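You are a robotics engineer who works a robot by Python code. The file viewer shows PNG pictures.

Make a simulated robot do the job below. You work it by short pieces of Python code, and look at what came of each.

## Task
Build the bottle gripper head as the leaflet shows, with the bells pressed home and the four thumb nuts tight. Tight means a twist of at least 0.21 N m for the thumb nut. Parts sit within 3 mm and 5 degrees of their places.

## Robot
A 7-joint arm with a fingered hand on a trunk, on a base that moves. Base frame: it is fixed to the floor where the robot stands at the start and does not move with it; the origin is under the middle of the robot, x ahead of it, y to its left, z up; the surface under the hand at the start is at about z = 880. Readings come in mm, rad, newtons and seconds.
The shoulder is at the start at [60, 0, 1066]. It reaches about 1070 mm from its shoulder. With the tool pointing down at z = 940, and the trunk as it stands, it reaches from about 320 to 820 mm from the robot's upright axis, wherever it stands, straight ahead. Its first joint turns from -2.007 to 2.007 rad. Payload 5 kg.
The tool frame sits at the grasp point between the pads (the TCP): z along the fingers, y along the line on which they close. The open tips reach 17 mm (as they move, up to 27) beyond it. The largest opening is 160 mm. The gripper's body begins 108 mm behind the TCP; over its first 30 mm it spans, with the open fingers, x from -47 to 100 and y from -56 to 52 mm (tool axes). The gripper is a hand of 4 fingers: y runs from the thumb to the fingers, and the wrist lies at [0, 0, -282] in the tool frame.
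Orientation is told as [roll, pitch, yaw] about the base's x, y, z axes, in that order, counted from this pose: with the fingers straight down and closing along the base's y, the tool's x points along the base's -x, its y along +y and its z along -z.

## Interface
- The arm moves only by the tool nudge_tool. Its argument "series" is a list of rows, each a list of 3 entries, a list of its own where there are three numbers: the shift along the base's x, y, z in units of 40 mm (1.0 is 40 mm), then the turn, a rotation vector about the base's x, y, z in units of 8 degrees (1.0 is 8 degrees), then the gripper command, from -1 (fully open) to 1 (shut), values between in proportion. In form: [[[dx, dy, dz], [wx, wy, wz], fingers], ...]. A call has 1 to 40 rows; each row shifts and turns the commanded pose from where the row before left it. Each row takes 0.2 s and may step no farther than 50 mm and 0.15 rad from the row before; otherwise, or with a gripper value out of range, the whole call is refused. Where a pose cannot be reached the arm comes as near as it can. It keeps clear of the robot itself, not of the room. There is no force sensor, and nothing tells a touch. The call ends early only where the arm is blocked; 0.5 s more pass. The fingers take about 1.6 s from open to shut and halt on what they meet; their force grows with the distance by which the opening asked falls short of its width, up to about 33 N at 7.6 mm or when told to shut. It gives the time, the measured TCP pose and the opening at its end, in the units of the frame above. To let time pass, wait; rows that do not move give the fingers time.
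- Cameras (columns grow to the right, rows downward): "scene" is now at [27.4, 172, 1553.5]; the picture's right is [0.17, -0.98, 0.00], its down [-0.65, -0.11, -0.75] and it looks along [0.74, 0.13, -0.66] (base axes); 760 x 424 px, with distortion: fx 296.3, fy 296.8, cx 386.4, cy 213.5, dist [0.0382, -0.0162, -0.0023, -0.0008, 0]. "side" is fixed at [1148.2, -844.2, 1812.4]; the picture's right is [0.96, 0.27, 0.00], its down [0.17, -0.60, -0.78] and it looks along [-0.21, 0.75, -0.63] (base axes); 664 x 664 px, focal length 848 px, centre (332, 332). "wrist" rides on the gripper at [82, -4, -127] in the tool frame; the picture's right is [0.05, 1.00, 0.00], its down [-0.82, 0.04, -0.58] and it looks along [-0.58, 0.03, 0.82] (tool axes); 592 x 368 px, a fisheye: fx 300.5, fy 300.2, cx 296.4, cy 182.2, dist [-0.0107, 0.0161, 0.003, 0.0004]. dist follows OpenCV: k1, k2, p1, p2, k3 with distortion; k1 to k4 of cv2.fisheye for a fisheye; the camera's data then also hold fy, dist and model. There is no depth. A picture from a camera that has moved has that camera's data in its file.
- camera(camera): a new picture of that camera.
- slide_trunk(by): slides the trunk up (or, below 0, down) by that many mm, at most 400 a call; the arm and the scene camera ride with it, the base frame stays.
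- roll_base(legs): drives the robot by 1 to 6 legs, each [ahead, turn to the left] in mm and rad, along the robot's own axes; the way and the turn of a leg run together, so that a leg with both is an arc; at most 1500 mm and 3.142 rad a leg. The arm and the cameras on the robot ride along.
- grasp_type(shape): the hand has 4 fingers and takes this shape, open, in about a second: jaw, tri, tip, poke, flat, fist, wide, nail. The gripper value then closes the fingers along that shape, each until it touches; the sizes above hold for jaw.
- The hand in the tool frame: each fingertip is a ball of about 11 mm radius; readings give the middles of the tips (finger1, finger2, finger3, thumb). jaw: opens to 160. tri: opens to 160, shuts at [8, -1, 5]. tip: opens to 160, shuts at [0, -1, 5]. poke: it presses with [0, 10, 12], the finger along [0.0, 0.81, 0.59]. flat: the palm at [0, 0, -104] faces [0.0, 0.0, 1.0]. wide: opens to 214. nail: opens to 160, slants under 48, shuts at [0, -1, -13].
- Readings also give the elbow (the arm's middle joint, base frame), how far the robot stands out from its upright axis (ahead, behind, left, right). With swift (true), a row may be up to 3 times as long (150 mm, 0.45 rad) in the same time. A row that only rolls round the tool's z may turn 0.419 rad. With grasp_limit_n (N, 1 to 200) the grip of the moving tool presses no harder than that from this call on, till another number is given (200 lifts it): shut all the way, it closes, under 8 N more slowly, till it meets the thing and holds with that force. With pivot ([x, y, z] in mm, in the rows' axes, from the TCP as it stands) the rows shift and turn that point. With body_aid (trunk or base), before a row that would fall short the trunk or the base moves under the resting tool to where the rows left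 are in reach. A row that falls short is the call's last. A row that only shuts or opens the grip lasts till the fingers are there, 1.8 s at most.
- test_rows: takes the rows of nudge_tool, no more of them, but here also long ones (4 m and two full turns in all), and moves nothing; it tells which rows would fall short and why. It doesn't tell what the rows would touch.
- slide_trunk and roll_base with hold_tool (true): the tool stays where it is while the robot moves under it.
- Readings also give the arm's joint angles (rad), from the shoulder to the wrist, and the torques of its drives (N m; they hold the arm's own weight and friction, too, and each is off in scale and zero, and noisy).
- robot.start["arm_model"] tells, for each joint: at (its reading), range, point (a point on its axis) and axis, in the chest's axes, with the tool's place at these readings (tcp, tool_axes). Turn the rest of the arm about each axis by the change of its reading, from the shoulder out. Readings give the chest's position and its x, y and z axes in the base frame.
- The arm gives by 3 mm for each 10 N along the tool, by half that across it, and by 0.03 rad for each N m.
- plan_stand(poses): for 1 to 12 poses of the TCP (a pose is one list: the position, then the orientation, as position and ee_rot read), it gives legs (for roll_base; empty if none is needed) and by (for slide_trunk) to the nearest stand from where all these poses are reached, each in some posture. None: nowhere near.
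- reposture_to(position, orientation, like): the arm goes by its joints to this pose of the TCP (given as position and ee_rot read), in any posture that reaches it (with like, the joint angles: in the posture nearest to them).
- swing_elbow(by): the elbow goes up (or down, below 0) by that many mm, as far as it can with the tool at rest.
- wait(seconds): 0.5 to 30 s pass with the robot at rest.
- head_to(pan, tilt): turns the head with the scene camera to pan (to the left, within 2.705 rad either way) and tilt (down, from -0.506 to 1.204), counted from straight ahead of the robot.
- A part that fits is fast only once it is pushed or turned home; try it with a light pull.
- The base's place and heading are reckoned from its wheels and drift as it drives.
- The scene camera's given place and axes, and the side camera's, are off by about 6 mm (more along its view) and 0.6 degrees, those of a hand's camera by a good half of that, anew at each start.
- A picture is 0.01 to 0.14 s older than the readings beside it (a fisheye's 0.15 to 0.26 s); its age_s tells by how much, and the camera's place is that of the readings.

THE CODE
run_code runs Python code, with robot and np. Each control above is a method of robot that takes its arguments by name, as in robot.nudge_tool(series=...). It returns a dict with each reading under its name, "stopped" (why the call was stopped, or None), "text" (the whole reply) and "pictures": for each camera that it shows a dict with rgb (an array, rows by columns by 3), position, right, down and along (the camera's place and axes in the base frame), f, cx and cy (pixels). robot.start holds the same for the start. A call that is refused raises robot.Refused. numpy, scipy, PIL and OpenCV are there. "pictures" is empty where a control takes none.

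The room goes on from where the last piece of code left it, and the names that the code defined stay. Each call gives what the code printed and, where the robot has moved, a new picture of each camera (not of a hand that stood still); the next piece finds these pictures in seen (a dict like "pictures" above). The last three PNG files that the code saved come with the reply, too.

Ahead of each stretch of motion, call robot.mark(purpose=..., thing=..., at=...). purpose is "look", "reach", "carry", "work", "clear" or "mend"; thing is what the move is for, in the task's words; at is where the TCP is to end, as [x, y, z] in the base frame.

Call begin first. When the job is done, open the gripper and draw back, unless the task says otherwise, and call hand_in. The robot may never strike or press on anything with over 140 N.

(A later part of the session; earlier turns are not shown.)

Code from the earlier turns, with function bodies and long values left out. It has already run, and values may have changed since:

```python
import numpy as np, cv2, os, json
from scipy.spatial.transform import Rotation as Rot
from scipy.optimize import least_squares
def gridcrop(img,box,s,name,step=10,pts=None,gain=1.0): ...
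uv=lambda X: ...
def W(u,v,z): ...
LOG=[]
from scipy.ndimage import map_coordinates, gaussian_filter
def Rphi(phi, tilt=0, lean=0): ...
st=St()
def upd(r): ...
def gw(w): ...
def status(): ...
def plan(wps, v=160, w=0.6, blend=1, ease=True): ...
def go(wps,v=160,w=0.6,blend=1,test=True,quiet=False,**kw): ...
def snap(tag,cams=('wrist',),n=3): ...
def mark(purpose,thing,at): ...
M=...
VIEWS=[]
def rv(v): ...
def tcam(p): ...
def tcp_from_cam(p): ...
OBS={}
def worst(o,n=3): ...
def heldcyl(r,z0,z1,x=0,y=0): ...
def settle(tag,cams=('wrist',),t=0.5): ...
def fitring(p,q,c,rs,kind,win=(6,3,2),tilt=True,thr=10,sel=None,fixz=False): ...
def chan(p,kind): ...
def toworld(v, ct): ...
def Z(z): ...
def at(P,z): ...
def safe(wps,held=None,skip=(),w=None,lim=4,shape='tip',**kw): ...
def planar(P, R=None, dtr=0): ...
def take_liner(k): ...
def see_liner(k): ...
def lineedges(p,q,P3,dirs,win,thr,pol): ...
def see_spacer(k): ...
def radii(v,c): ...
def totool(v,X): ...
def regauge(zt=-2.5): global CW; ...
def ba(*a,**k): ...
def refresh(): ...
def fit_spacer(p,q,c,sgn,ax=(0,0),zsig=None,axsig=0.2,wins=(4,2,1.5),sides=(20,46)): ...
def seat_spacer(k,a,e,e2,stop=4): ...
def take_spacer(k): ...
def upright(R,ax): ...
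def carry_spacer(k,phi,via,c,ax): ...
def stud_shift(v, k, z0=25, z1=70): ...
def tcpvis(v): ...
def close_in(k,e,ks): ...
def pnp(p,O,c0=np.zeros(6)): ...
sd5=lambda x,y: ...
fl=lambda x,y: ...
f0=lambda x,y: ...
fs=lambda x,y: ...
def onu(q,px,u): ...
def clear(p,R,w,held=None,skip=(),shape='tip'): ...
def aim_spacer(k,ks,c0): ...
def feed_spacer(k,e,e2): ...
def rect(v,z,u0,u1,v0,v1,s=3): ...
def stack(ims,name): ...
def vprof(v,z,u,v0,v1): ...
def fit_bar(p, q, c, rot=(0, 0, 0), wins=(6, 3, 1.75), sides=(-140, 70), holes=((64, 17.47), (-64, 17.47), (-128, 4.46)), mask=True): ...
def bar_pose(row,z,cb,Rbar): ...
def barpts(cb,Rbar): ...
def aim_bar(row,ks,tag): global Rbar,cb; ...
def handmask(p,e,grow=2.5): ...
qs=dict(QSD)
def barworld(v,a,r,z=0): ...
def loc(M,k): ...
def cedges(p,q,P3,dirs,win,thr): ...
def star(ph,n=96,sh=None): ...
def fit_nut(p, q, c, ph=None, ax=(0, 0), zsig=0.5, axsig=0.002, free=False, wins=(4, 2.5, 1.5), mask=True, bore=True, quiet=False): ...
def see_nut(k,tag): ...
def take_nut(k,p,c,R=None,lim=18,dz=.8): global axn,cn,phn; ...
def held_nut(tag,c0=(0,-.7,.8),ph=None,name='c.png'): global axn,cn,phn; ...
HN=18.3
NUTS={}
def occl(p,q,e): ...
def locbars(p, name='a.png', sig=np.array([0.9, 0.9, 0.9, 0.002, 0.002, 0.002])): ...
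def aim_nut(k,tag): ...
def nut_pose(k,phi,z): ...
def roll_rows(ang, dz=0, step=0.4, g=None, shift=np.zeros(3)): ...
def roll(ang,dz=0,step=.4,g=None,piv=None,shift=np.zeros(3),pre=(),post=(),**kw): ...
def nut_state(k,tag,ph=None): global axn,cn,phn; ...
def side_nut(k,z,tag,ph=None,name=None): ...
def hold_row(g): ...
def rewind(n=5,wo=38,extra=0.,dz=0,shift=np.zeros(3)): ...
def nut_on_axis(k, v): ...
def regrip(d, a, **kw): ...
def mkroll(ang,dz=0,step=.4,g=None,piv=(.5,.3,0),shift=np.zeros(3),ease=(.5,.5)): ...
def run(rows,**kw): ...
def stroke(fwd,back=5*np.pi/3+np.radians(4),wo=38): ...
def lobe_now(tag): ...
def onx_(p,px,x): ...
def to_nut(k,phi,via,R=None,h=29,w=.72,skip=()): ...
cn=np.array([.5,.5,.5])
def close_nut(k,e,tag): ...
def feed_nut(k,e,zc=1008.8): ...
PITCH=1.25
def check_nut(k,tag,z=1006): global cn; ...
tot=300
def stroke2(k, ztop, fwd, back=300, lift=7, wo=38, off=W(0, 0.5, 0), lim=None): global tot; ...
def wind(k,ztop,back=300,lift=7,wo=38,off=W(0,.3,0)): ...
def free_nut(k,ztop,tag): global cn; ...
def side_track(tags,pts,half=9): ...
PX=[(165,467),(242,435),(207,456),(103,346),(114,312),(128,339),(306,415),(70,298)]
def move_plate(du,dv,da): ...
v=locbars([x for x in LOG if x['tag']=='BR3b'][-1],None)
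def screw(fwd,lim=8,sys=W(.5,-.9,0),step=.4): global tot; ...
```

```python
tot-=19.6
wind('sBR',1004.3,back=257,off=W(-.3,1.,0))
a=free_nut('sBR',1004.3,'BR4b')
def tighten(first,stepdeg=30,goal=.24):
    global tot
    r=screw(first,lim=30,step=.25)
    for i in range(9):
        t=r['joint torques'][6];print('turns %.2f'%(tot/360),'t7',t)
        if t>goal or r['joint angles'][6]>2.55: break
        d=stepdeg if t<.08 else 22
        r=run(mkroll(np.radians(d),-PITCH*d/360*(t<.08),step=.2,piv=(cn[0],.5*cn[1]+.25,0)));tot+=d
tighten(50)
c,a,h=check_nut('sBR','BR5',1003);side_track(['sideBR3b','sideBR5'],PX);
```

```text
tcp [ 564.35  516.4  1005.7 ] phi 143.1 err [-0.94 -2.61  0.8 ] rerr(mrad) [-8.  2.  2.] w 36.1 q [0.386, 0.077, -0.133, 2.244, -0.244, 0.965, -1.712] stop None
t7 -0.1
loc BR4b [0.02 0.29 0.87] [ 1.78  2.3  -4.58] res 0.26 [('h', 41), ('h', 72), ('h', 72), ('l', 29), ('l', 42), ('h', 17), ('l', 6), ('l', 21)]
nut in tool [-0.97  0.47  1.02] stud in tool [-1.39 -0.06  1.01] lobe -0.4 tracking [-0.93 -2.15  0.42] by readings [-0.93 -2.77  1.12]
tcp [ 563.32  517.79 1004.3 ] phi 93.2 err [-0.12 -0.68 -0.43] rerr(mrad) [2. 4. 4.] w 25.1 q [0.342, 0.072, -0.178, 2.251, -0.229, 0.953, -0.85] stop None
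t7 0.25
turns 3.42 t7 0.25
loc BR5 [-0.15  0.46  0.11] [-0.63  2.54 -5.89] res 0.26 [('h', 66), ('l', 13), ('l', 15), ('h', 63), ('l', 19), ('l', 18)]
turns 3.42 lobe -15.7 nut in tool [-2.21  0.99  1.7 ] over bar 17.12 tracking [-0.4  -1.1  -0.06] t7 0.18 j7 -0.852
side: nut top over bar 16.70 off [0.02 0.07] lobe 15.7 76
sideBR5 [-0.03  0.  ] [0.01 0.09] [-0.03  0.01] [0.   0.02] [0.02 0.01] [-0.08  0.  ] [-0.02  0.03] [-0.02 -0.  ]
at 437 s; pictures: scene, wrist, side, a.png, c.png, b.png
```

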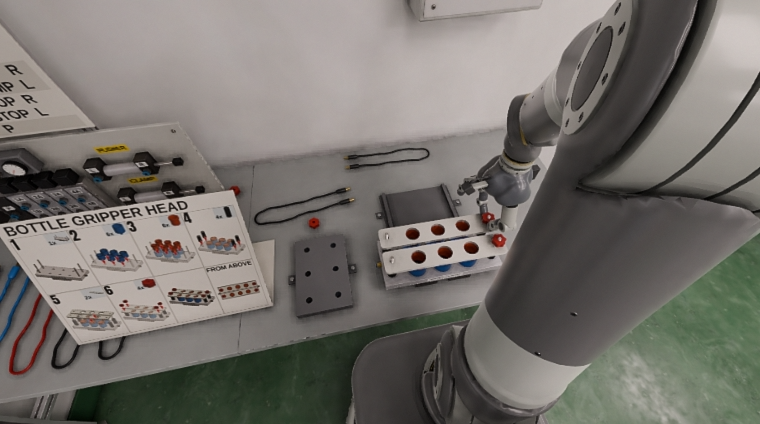

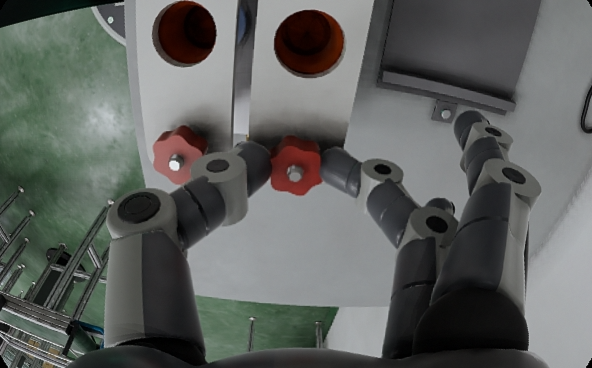

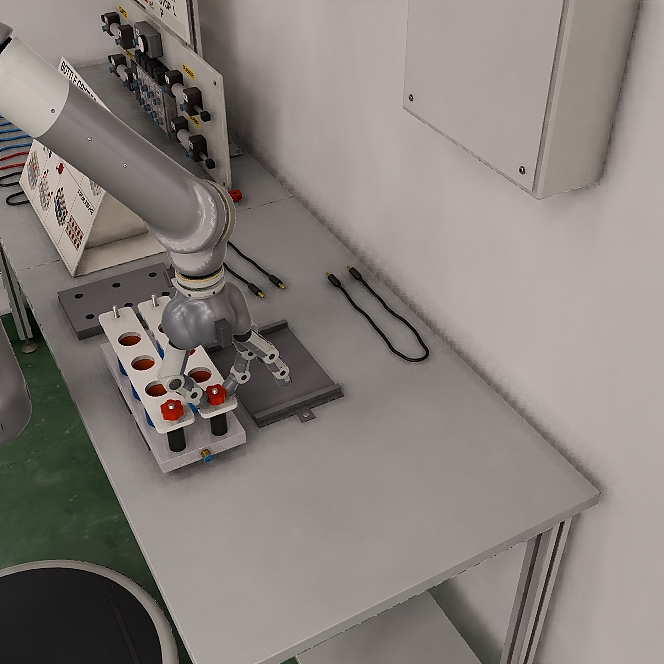

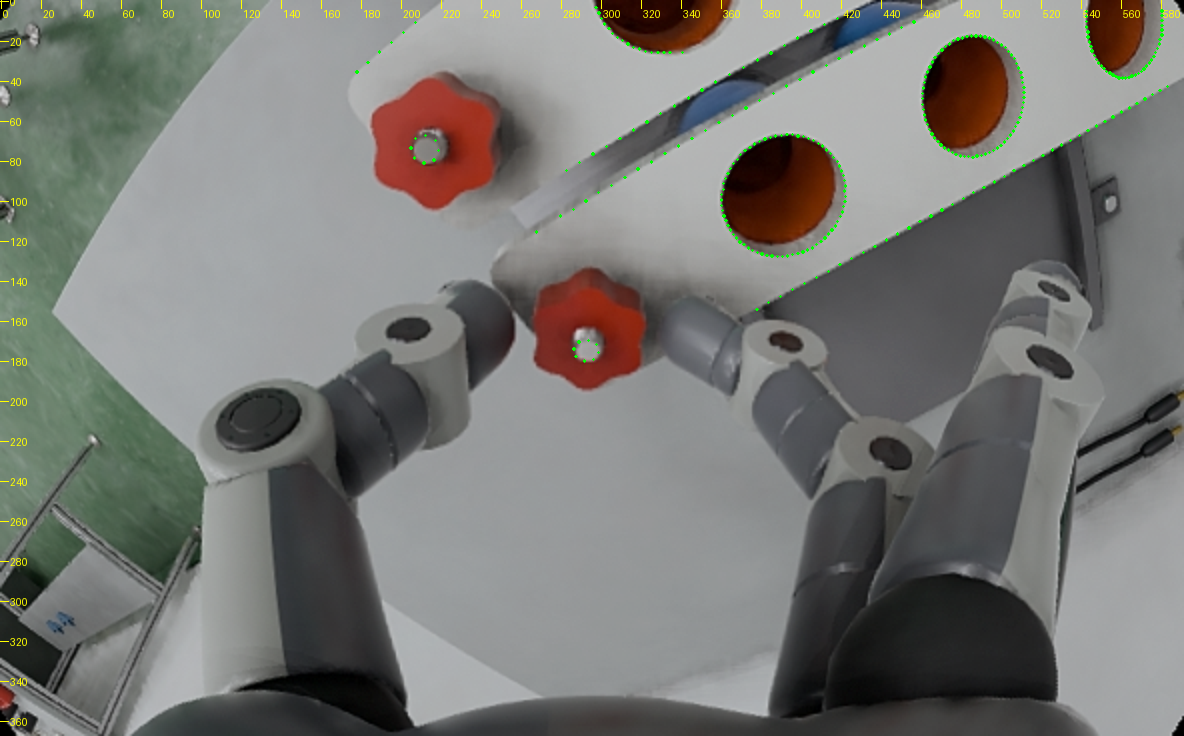

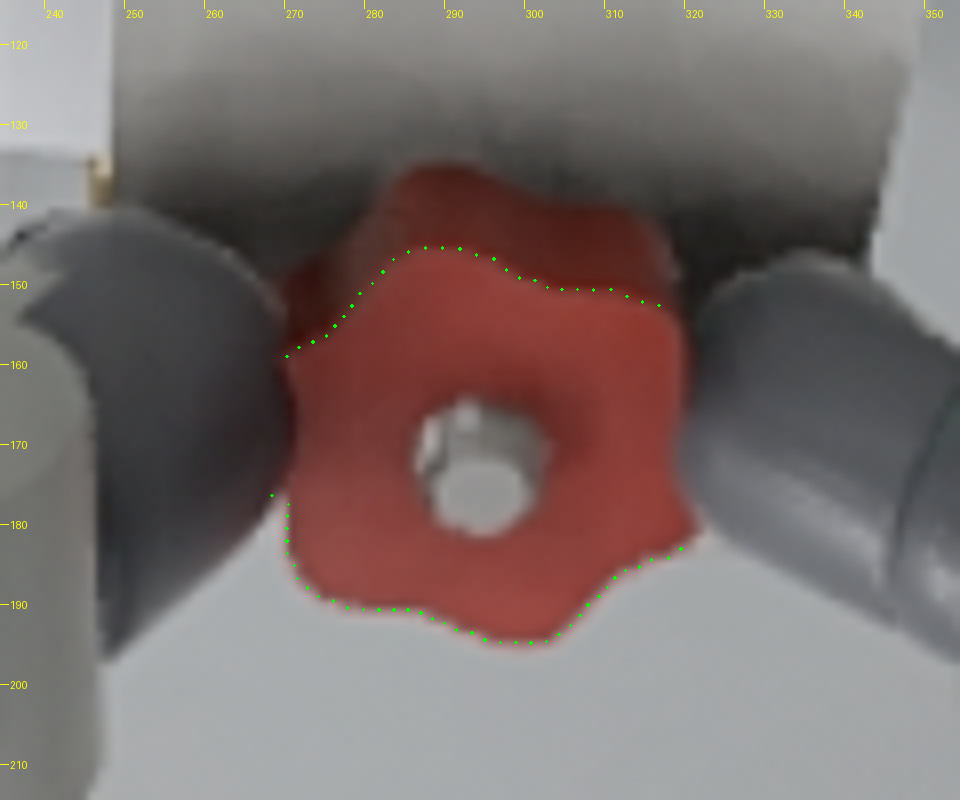

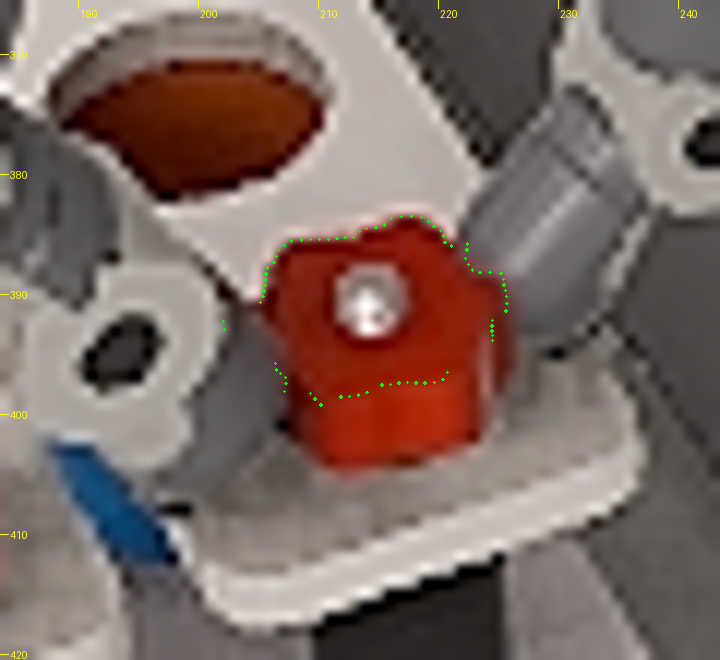

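```python
run(mkroll(np.radians(22),0,step=.15,piv=(-1.8,.7,0)));tot+=22
lobe_now('BR6');snap('sideBR6',('side',),n=8);side_track(['sideBR3b','sideBR6'],PX);
```

```text
tcp [ 563.05  517.5  1004.1 ] phi 71.5 err [-0.22 -1.69 -0.63] rerr(mrad) [-3. -1.  8.] w 24.8 q [0.319, 0.075, -0.195, 2.25, -0.237, 0.956, -0.459] stop None
t7 0.35
lobe in hand -18.5 centre [-1.72  1.12] t7 0.32 w 24.8 j7 -0.459
sideBR6 [-0.07 -0.01] [0.04 0.09] [-0.06  0.01] [0.17 0.08] [ 0.05 -0.  ] [-0.07  0.  ] [0.05 0.06] [-0.01 -0.  ]
at 439 s; pictures: scene, wrist, side, c.png
```

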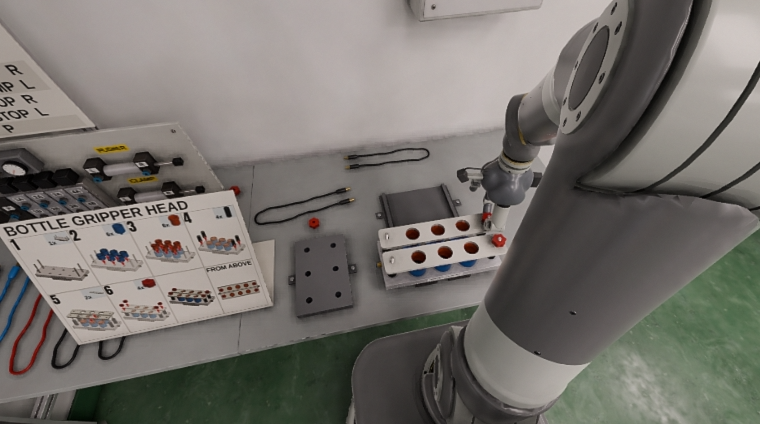

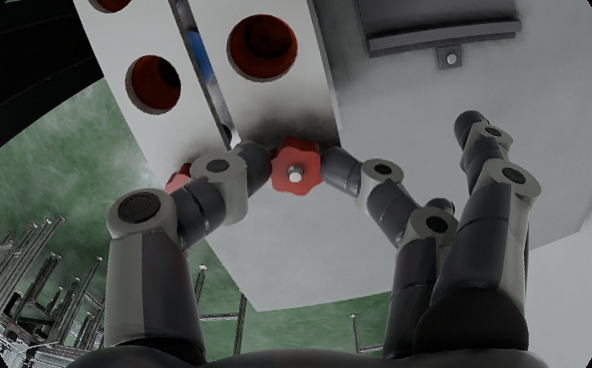

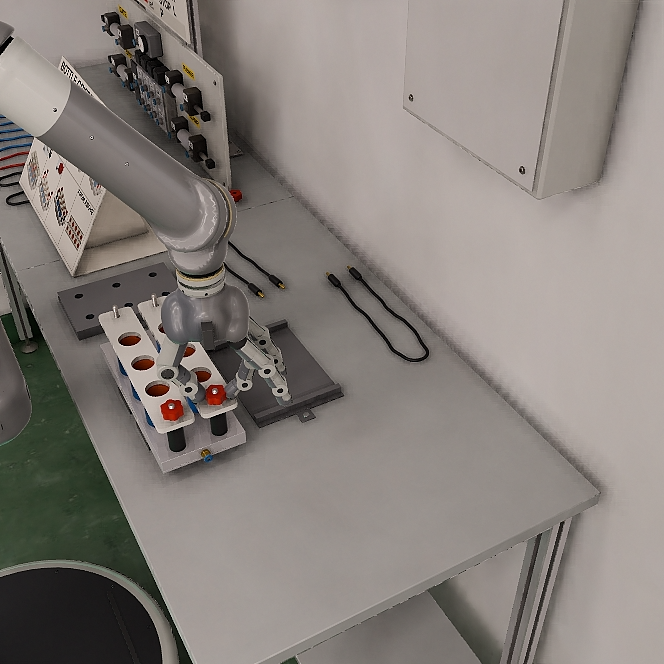

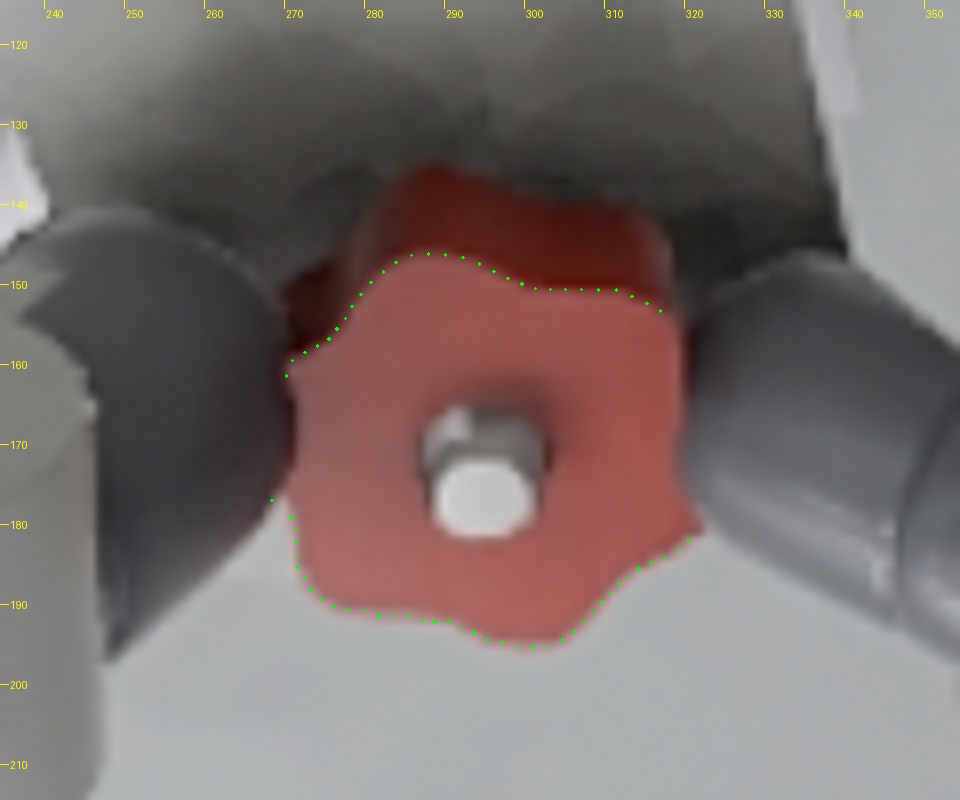

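```python
sc=snap('sceneNc',('scene',),n=8)
sd=[x for x in LOG if x['tag']=='sideDoneFR'][0]
im1=rect(dict(qs,rgb=sd['rgb']),883,-200,330,580,900,2.5)
vs=[x for x in VIEWS if x['p']['tag'] in('preoe','preof')];print([x['p']['tag'] for x in vs])
ims=[im1]+[rect(x,883,-200,330,580,900,2.5) for x in vs[:1]]
stack(ims,'a.png')
for k,ph in(('nc',56),('nc',116),('nc',176),('nc',-4),('nc',-64),('nc',236)):
    R=Rphi(ph);P=at(loc(M,k),898.8);print(ph,[uv(P+R@np.array(t))[:2].round(0) for t in([30,95,4],[-30,95,4],[0,31,6],[0,-33,4])],worst(clear(P,R,42,skip=('nc','table')),3))
```

```text
['preoe', 'preof']
56 [array([153., 763.]), array([203., 730.]), array([142., 693.]), array([106., 640.])] [('tray', 8.4), ('forearm-leaflet', 76.2), ('leaflet', 80.5)]
116 [array([ 56., 740.]), array([110., 766.]), array([111., 695.]), array([139., 638.])] [('tray', 5.9), ('leaflet', 61.5), ('forearm-leaflet', 76.2)]
176 [array([ 28., 644.]), array([ 32., 704.]), array([ 94., 670.]), array([158., 665.])] [('leafbase', 5.6), ('tray', 30.2), ('prop', 67.0)]
-4 [array([222., 691.]), array([218., 631.]), array([156., 665.]), array([ 92., 670.])] [('tray', 3.1), ('leafbase', 66.5), ('plate', 76.1)]
-64 [array([193., 595.]), array([140., 569.]), array([138., 640.]), array([110., 697.])] [('tray', -13.2), ('leaflet', 72.7), ('plate', 73.0)]
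236 [array([ 97., 572.]), array([ 47., 606.]), array([108., 642.]), array([143., 695.])] [('tray', -13.2), ('leafbase', 21.6), ('forearm-leaflet', 76.2)]
at 439 s; pictures: a.png
```

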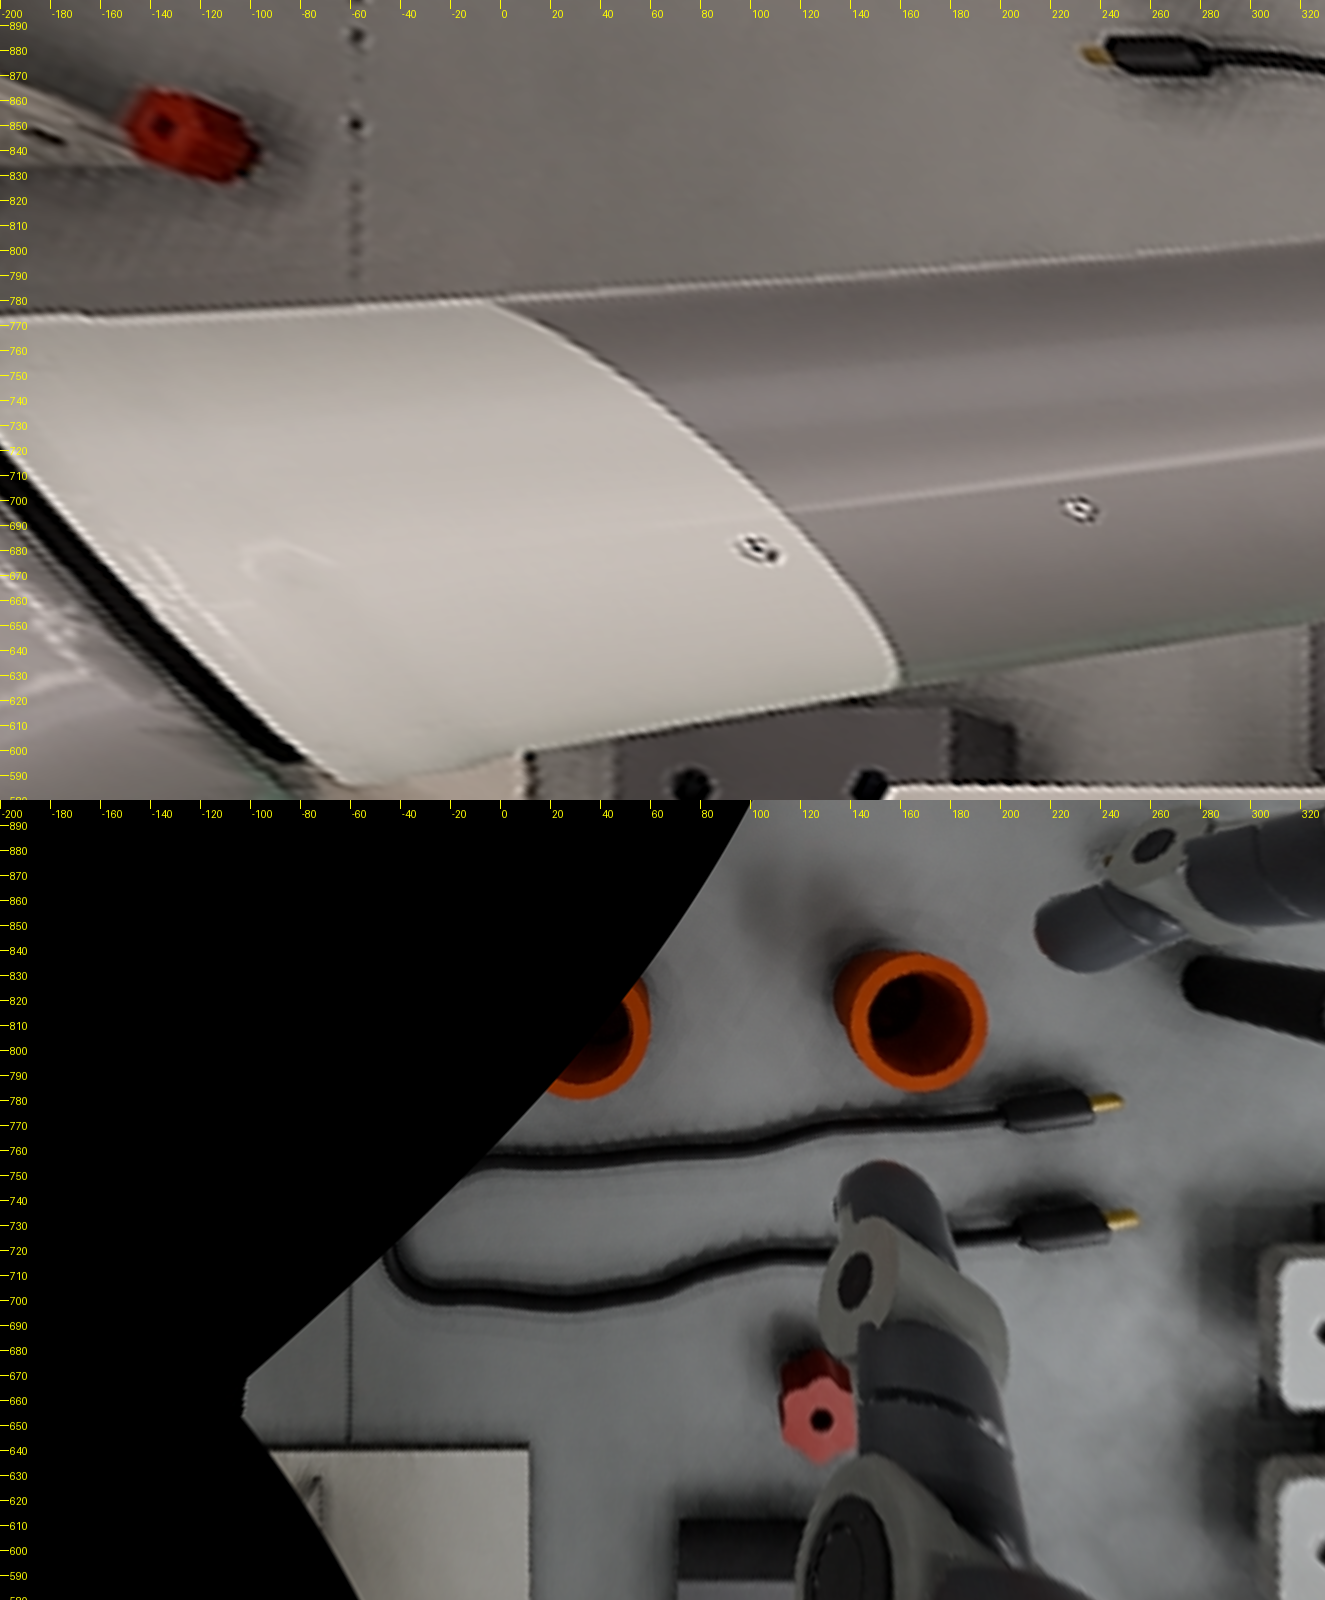

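```python
NUTS['sBR']=1004.;OBS['nutBR']=(*uv(loc(M,'sBR'))[:2],16,986,1004.2)
mark('clear','thumb nut',st.cp+Z(35))
run([hold_row(gw(38))],grasp_limit_n=16);st.g=gw(38)
M['ncu'],M['ncv']=125.3,667.2
to_nut('nc',116,[(st.cp+Z(12),None,None,50),(st.cp+Z(36)+W(-8,4,0),Rphi(74),gw(42),110),(W(330,600,1040),Rphi(100),None,200),(W(190,655,1005),Rphi(113),None,180)],skip=('nutFR','nutBR','sBR','spsBR','barB','barF','sFR'))
p,c,ph=see_nut('nc','preNc')
side_nut('sBR',1003,'sideDoneBR',name='b.png');side_nut('sFR',1003,'sideDoneBR')
```

```text
tcp [ 562.36  516.77 1004.7 ] phi 71.1 err [-0.91 -2.41 -0.03] rerr(mrad) [-5. -2.  2.] w 36.5 q [0.318, 0.075, -0.195, 2.25, -0.241, 0.96, -0.452] stop None
t7 -0.09
clearance [('nc', 14.3), ('tray', 21.8), ('spsFR', 22.9)]
tcp [124.53 666.13 927.  ] phi 115.9 err [-0.46 -1.7  -0.04] rerr(mrad) [-2. -1. -2.] w 40.2 q [-0.305, 0.552, 0.223, 1.798, -0.412, 0.946, -0.098] stop None
nut [124.21 666.97 897.25] tilt [0.02 0.02] lobe 26.0 shape [14.79  1.19] res 0.17 106 115
nut from tcp [  0.09   1.46 -30.5 ] cmd [ -0.79  -0.86 -29.79]
side: nut top over bar 16.65 off [0.1  0.31] lobe 1.5 69
side: nut top over bar 16.90 off [0.03 0.11] lobe 52.4 84
at 445 s; pictures: scene, wrist, side, c.png, b.png
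```

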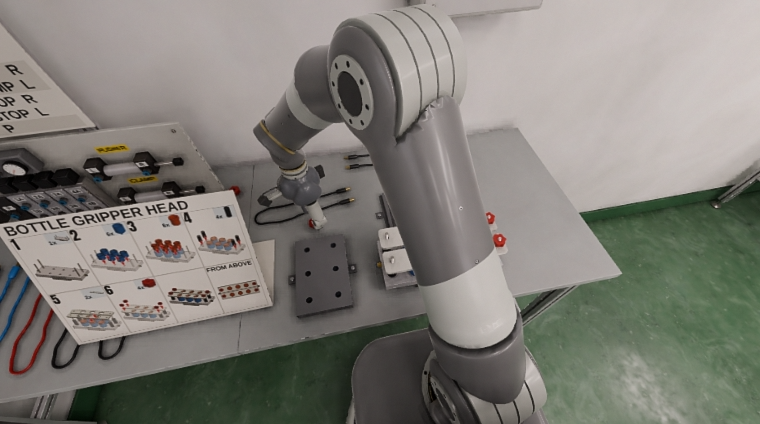

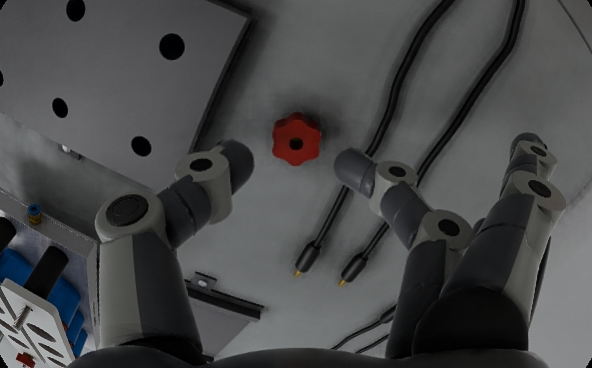

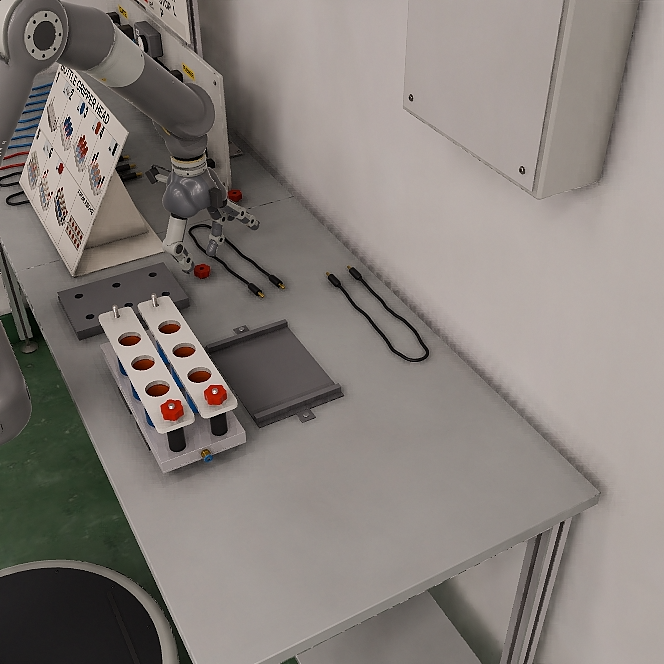

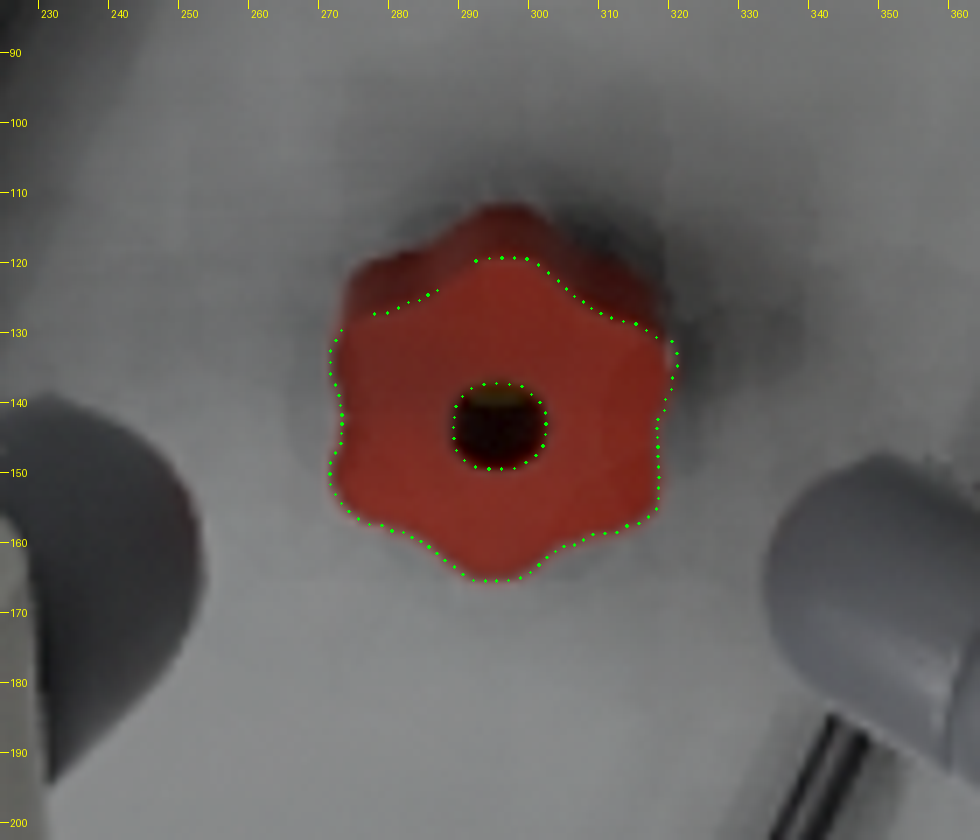

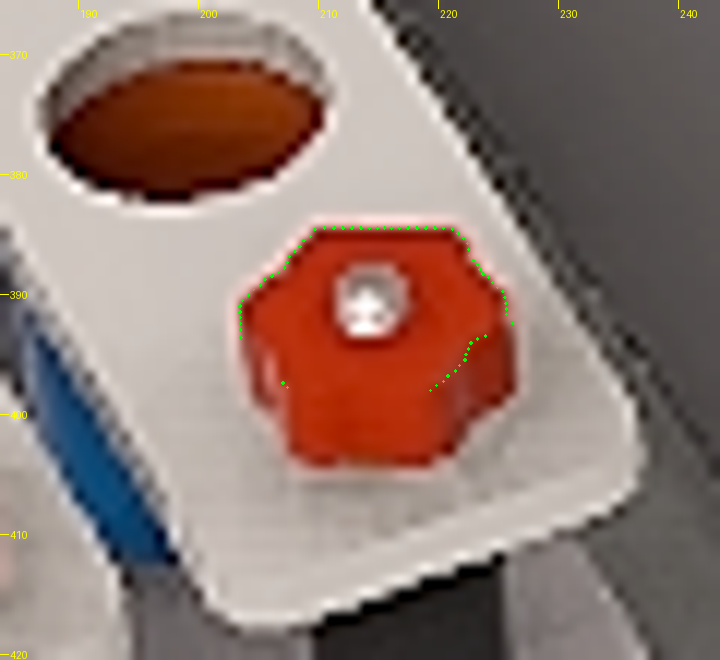

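```python
def longrows(wps):
    P,R=st.cp.copy(),st.cR.copy();rows=[]
    for p_,R_ in wps:
        rows.append([((p_-P)/40).tolist(),(np.degrees(Rot.from_matrix(R_@R.T).as_rotvec())/8).tolist(),1.]);P,R=p_,R_
    return rows
T=loc(M,'sFL')
print(robot.test_rows(series=longrows([(W(200,600,1035),Rphi(160)),(at(T,1040),Rphi(228)),(at(T,1003),Rphi(228))]+[(at(T,1003),Rphi(a)) for a in range(198,-74,-30)]))['text'])
print(planar(at(T,1003)),planar(at(T,1040)))
```

```text
every row is in reach
fingertips at the last pose, as now bent (base frame): [[509.0, -35.0, 1018.0], [527.0, 60.0, 996.0], [456.0, -6.0, 1018.0], [558.0, 118.0, 998.0]]
(np.float64(-0.18042797278872685), np.float64(2.522536460777232), np.float64(312.8966182559567)) (np.float64(-0.25310866719387565), np.float64(2.470946316821033), np.float64(331.3297458265863))
at 445 s; pictures: scene, wrist, side
```

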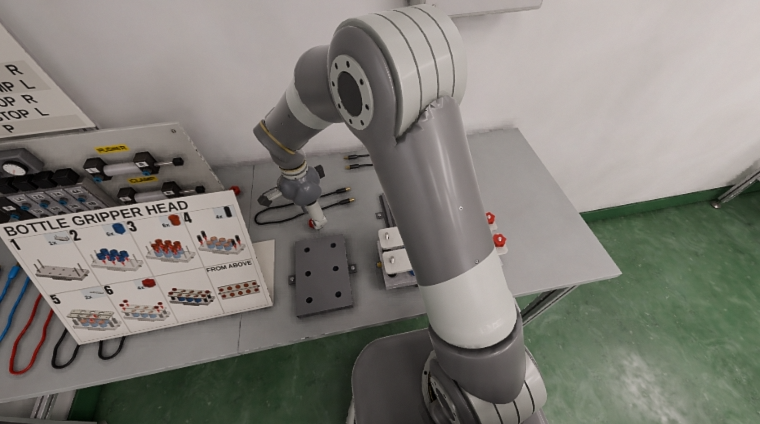

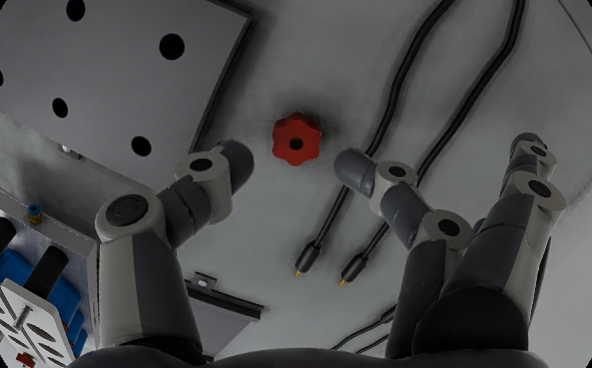

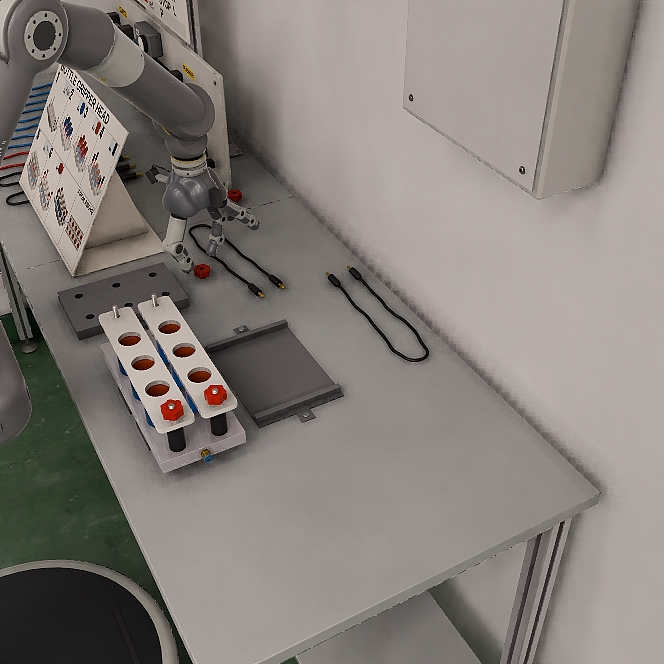

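```python
def take_carry(k,p,c,wpsf,lim=16,dz=1.,skip=('table','tray'),w=.72,R=None,dest=None):
    tr=tcp_from_cam(p)[0]-st.cp;R=st.cR if R is None else R
    G=c+R[:,1]*.3+Z(dz)-.5*tr
    go([(G-R[:,2]*14,R,gw(37),30),(G,None,None,30)])
    OBS.pop(k,None);st.g=1.;wps=wpsf();safe(wps,held=heldcyl(16,0,18),w=27,lim=3,skip=skip)
    rows,P,R,g=plan(wps,160,w,1);t=robot.test_rows(series=rows)['text'];assert t.startswith('every row') and len(rows)<=40,t
    r=robot.nudge_tool(series=[hold_row(1)],grasp_limit_n=lim);upd(r);print('grip',r['grip_width'],r['fingertips']);assert 21<r['grip_width']<33
    mark('carry','thumb nut',dest);upd(robot.nudge_tool(series=rows));st.cp,st.cR=P,R;status()
cn=np.array([.8,.7,.3]);axn=np.radians([.5,-1.]);phn=np.radians(58.)
Hs,Rs_=nut_pose('sFL',227,1031)
take_carry('nc',p,c,lambda:[(st.cp+Z(7),None,None,30),(st.cp+Z(45),Rphi(120),None,100),(W(205,585,1030),Rphi(160),None),(W(280,485,1042),Rphi(208),None),(at(Hs,1038),Rs_,None),(Hs,None,None,40)],dest=at(Hs,1008.5))
v,e=aim_nut('sFL','hoverNFL')
```

```text
tcp [122.96 666.79 898.8 ] phi 115.9 err [-1.56 -1.61  0.91] rerr(mrad) [-2. -1. -2.] w 38.4 q [-0.314, 0.6, 0.215, 1.805, -0.407, 0.88, -0.065] stop None
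clearance [('sFL', 7.2), ('sBL', 20.9), ('barF', 27.0)]
grip 28.2 [[29.2, 125.0, -15.2], [0.1, 25.6, 5.8], [-30.2, 125.2, -15.1], [-0.4, -26.9, 4.2]]
tcp [ 308.9   454.76 1032.  ] phi -133.0 err [ 0.52 -2.48  1.  ] rerr(mrad) [ 2. -2.  1.] w 26.1 q [0.003, -0.246, 0.227, 2.489, -0.213, 1.044, -2.498] stop None
nut [ 3.31 -0.28 -2.89] tilt [-21.69  13.98] lobe 0.1 shape [14.81  1.1 ] res 0.25 48 59
loc hoverNFL [-0.5   0.05  0.05] [ 2.38  3.65 -4.02] res 0.21 [('h', 68), ('h', 65), ('h', 33), ('l', 33), ('l', 47), ('h', 66), ('h', 22), ('l', 32)]
stud - nut bottom [ 5.02  2.52 -9.19] top [-2.33  3.83] nut top over bar 47.99 tracking [-0.01 -2.78 -0.07] j7 -2.498 t7 0.0
at 452 s; pictures: scene, wrist, side, c.png, a.png
```

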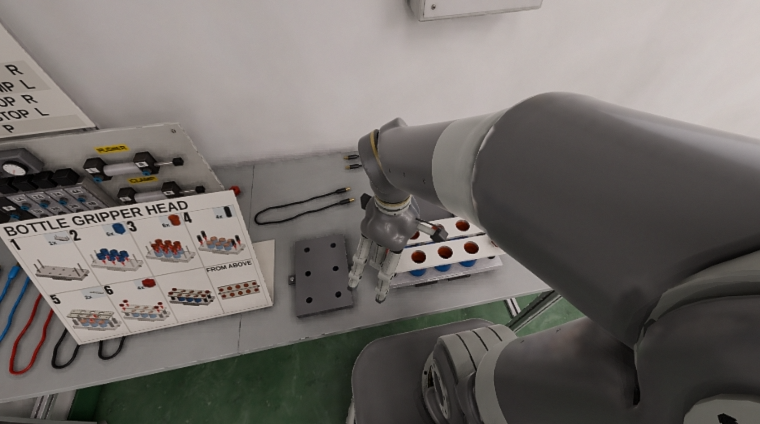

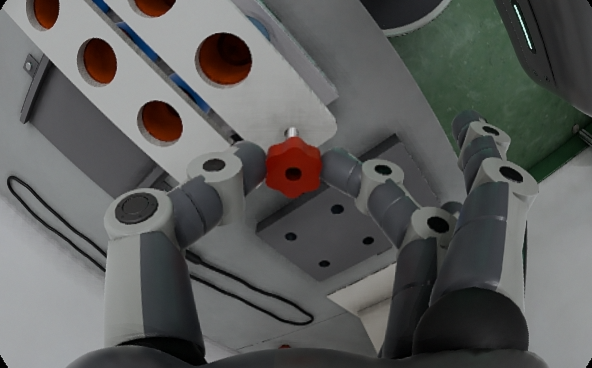

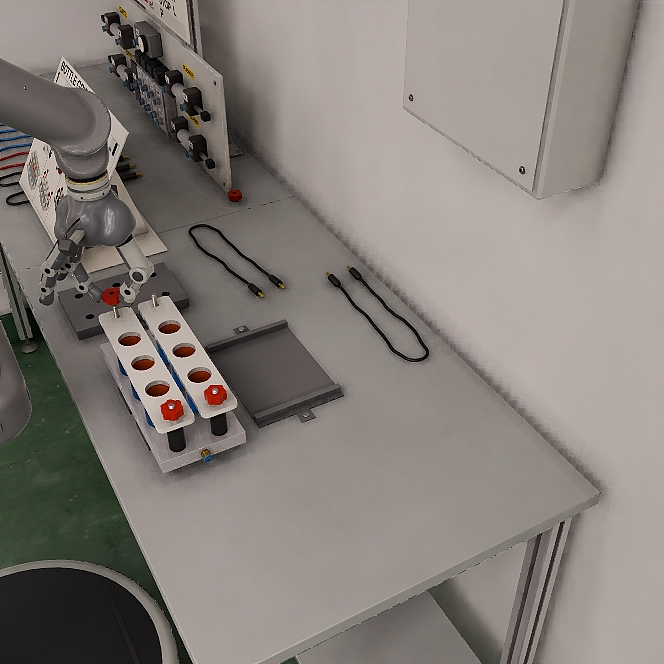

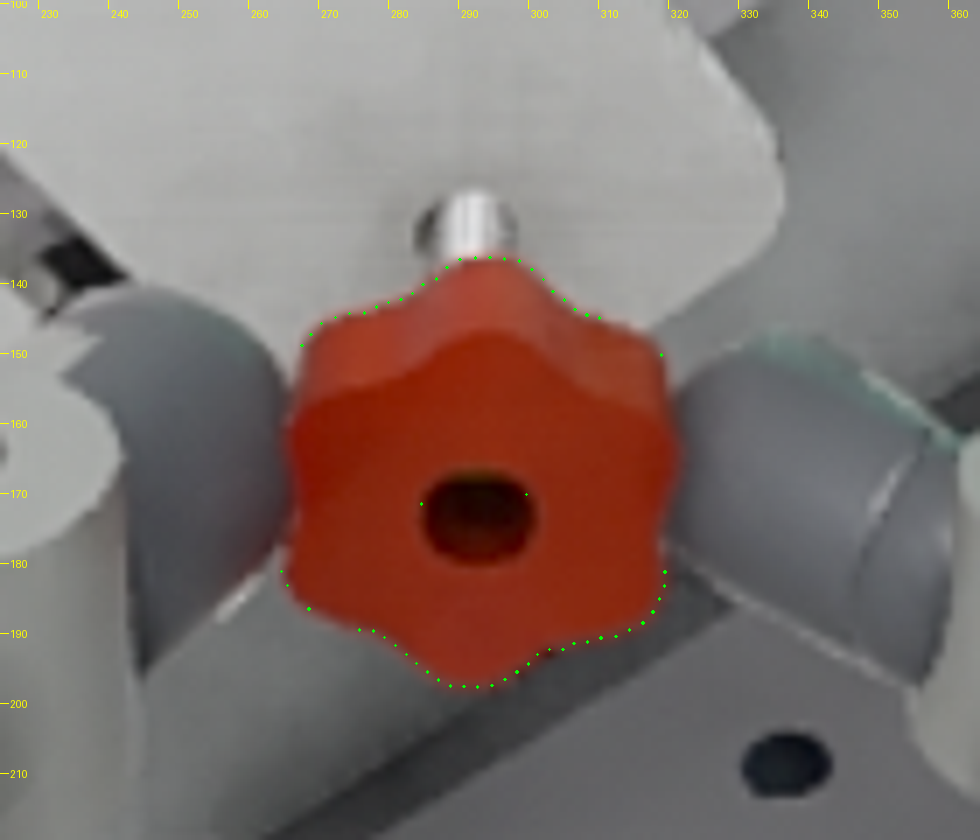

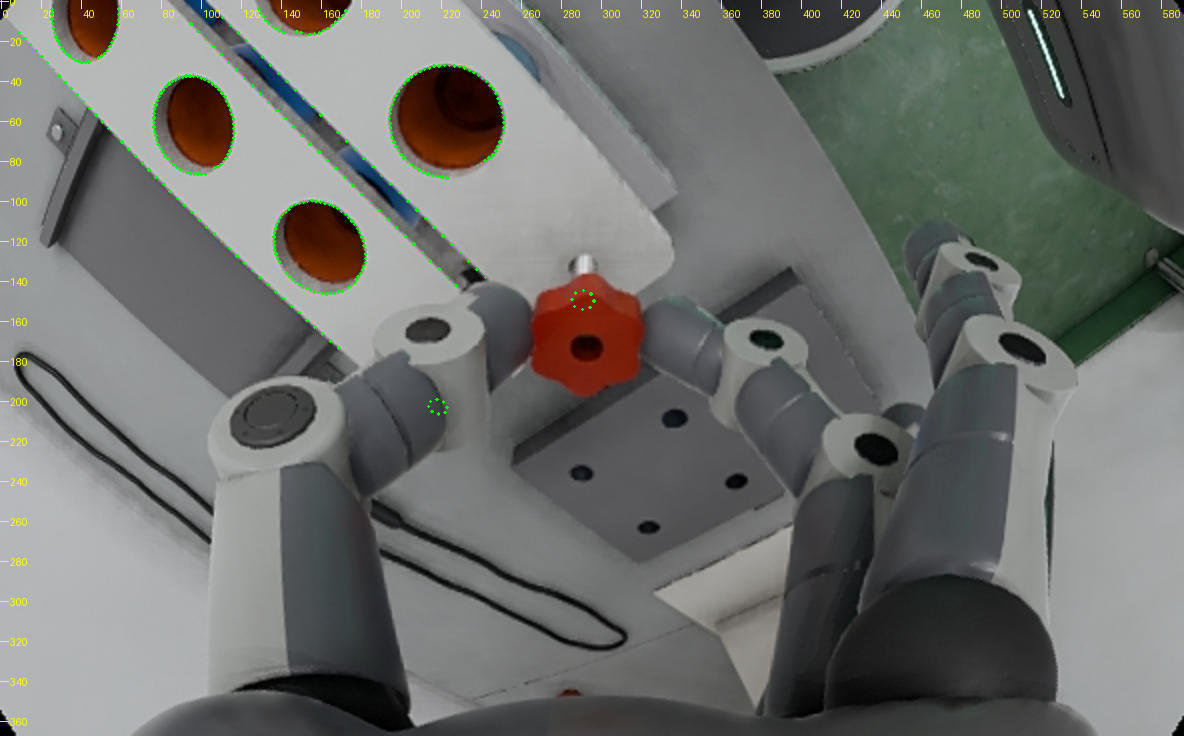

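```python
def held_nut(tag,c0=(0,-.7,.8),ph=None,name='c.png',p=None):
    global cn,axn,phn
    p=settle(tag) if p is None else p;tq=tcam(p);best=None
    for dx in(0,-2,2,-4):
        try: c,ax,f,E=fit_nut(p,tq,np.array([c0[0]+dx,c0[1],np.clip(c0[2],-.5,2)]),ph,zsig=1.,axsig=.3,quiet=True,wins=(3,2,1.5))
        except Exception: continue
        sc=len(E)-3*np.degrees(np.hypot(*ax))
        if best is None or sc>best[0]: best=(sc,c,ax,f,E)
    _,cn,axn,phn,E=best;print('nut',cn,'tilt',np.degrees(axn),'lobe %.1f'%(np.degrees(phn)%60),len(E))
    gridcrop(p['rgb'],(225,100,365,220),7,name,10,E,1.4);return p
def aim_nut(k,tag,p=None):
    p=held_nut(tag,cn,phn,p=p);p['held']=(19.5,cn[2]-1,cn[2]+13);v=locbars(p)
    a=np.r_[axn,1];a/=np.linalg.norm(a);top=toworld(v,cn);bot=toworld(v,cn+HN*a);T=loc(M,k);st.tr=tcpvis(v)-st.cp
    print('stud - nut bottom',uv(T-bot),'top',uv(T-top)[:2],'nut top over bar %.2f'%(top[2]-M['pz']-59.9),'tracking',uv(st.tr),'j7',st.r['joint angles'][6],'t7',st.r['joint torques'][6])
    return v,T-bot
cn=np.array([-2.,0,.5]);phn=0.
p=[x for x in LOG if x['tag']=='hoverNFL'][-1];v,e=aim_nut('sFL','',p)
sd=snap('sideFL0',('side',),n=8);c_,ax_,ph_,E=fit_nut(sd,qs,toworld(v,cn),None,zsig=.01,mask=False,wins=(2,1.5));print('side - wrist',uv(c_-toworld(v,cn)))
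```

```text
nut [-2.66  0.13  0.51] tilt [ 0.01 -0.16] lobe 1.0 90
loc hoverNFL [-0.5   0.05  0.05] [ 2.38  3.65 -4.02] res 0.21 [('h', 68), ('h', 65), ('h', 33), ('l', 33), ('l', 47), ('h', 66), ('h', 22), ('l', 32)]
stud - nut bottom [ 2.23  0.03 -4.18] top [2.32 0.07] nut top over bar 44.58 tracking [-0.01 -2.78 -0.07] j7 -2.498 t7 0.0
nut [ 305.55  456.64 1030.42] tilt [-0.01 -0.  ] lobe 11.3 shape [14.81  1.15] res 0.32 50 82
side - wrist [-0.78  0.46  0.  ]
at 452 s; pictures: c.png, a.png
```

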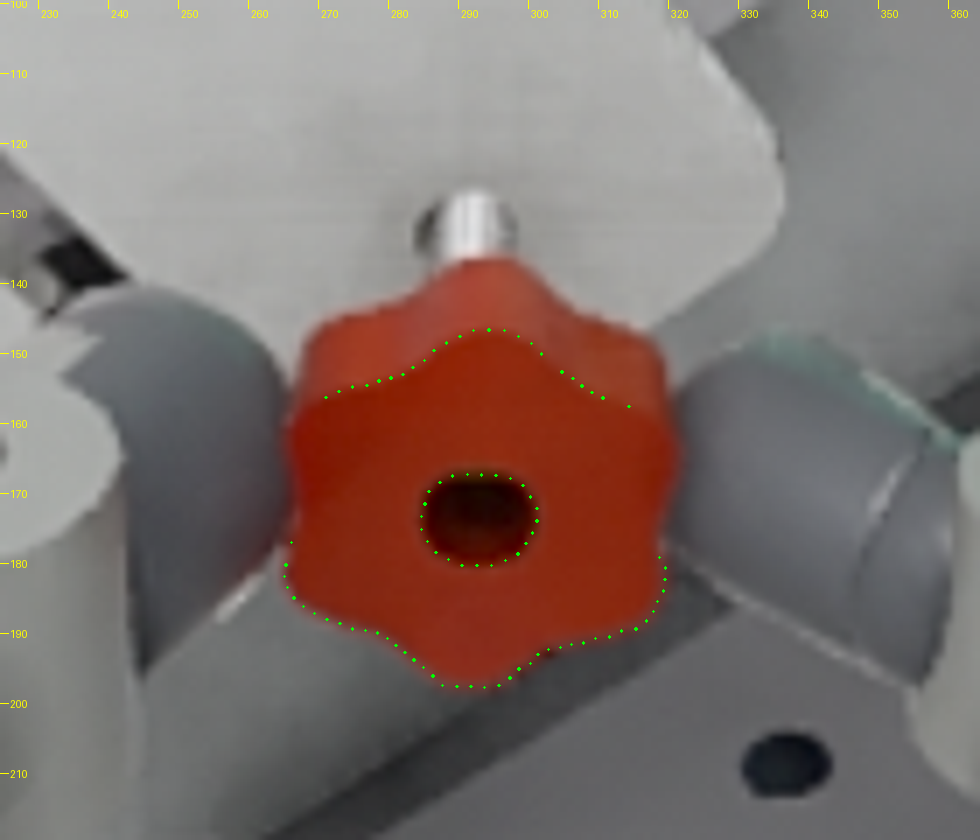

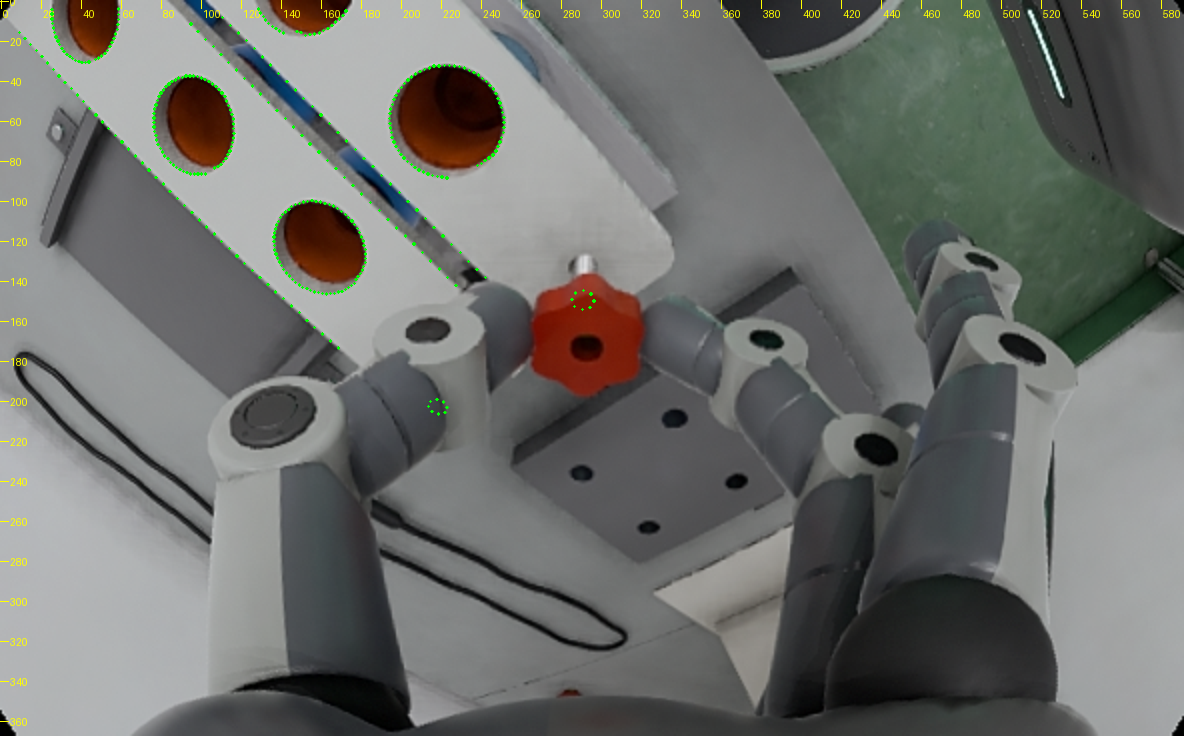

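```python
st.tr*=.7
v,e=close_nut('sFL',e,'hoverNFL2')
if np.hypot(*e[:2])<1.2:
    st.tr*=.5;print(feed_nut('sFL',e,zc=1008.3));print(st.r['joint torques'])
```

```text
nut [-2.38  0.06  0.33] tilt [ 0.7  -0.76] lobe 0.7 91
loc hoverNFL2 [-0.97 -0.27 -1.47] [ 3.01  3.07 -3.44] res 0.21 [('h', 68), ('h', 65), ('h', 37), ('l', 34), ('l', 46), ('h', 67), ('h', 25), ('l', 32)]
stud - nut bottom [-0.53  2.43 -3.68] top [-0.13  2.47] nut top over bar 44.08 tracking [-0.03 -3.7   0.47] j7 -2.503 t7 -0.1
at 453 s; pictures: scene, wrist, side, c.png, a.png
```

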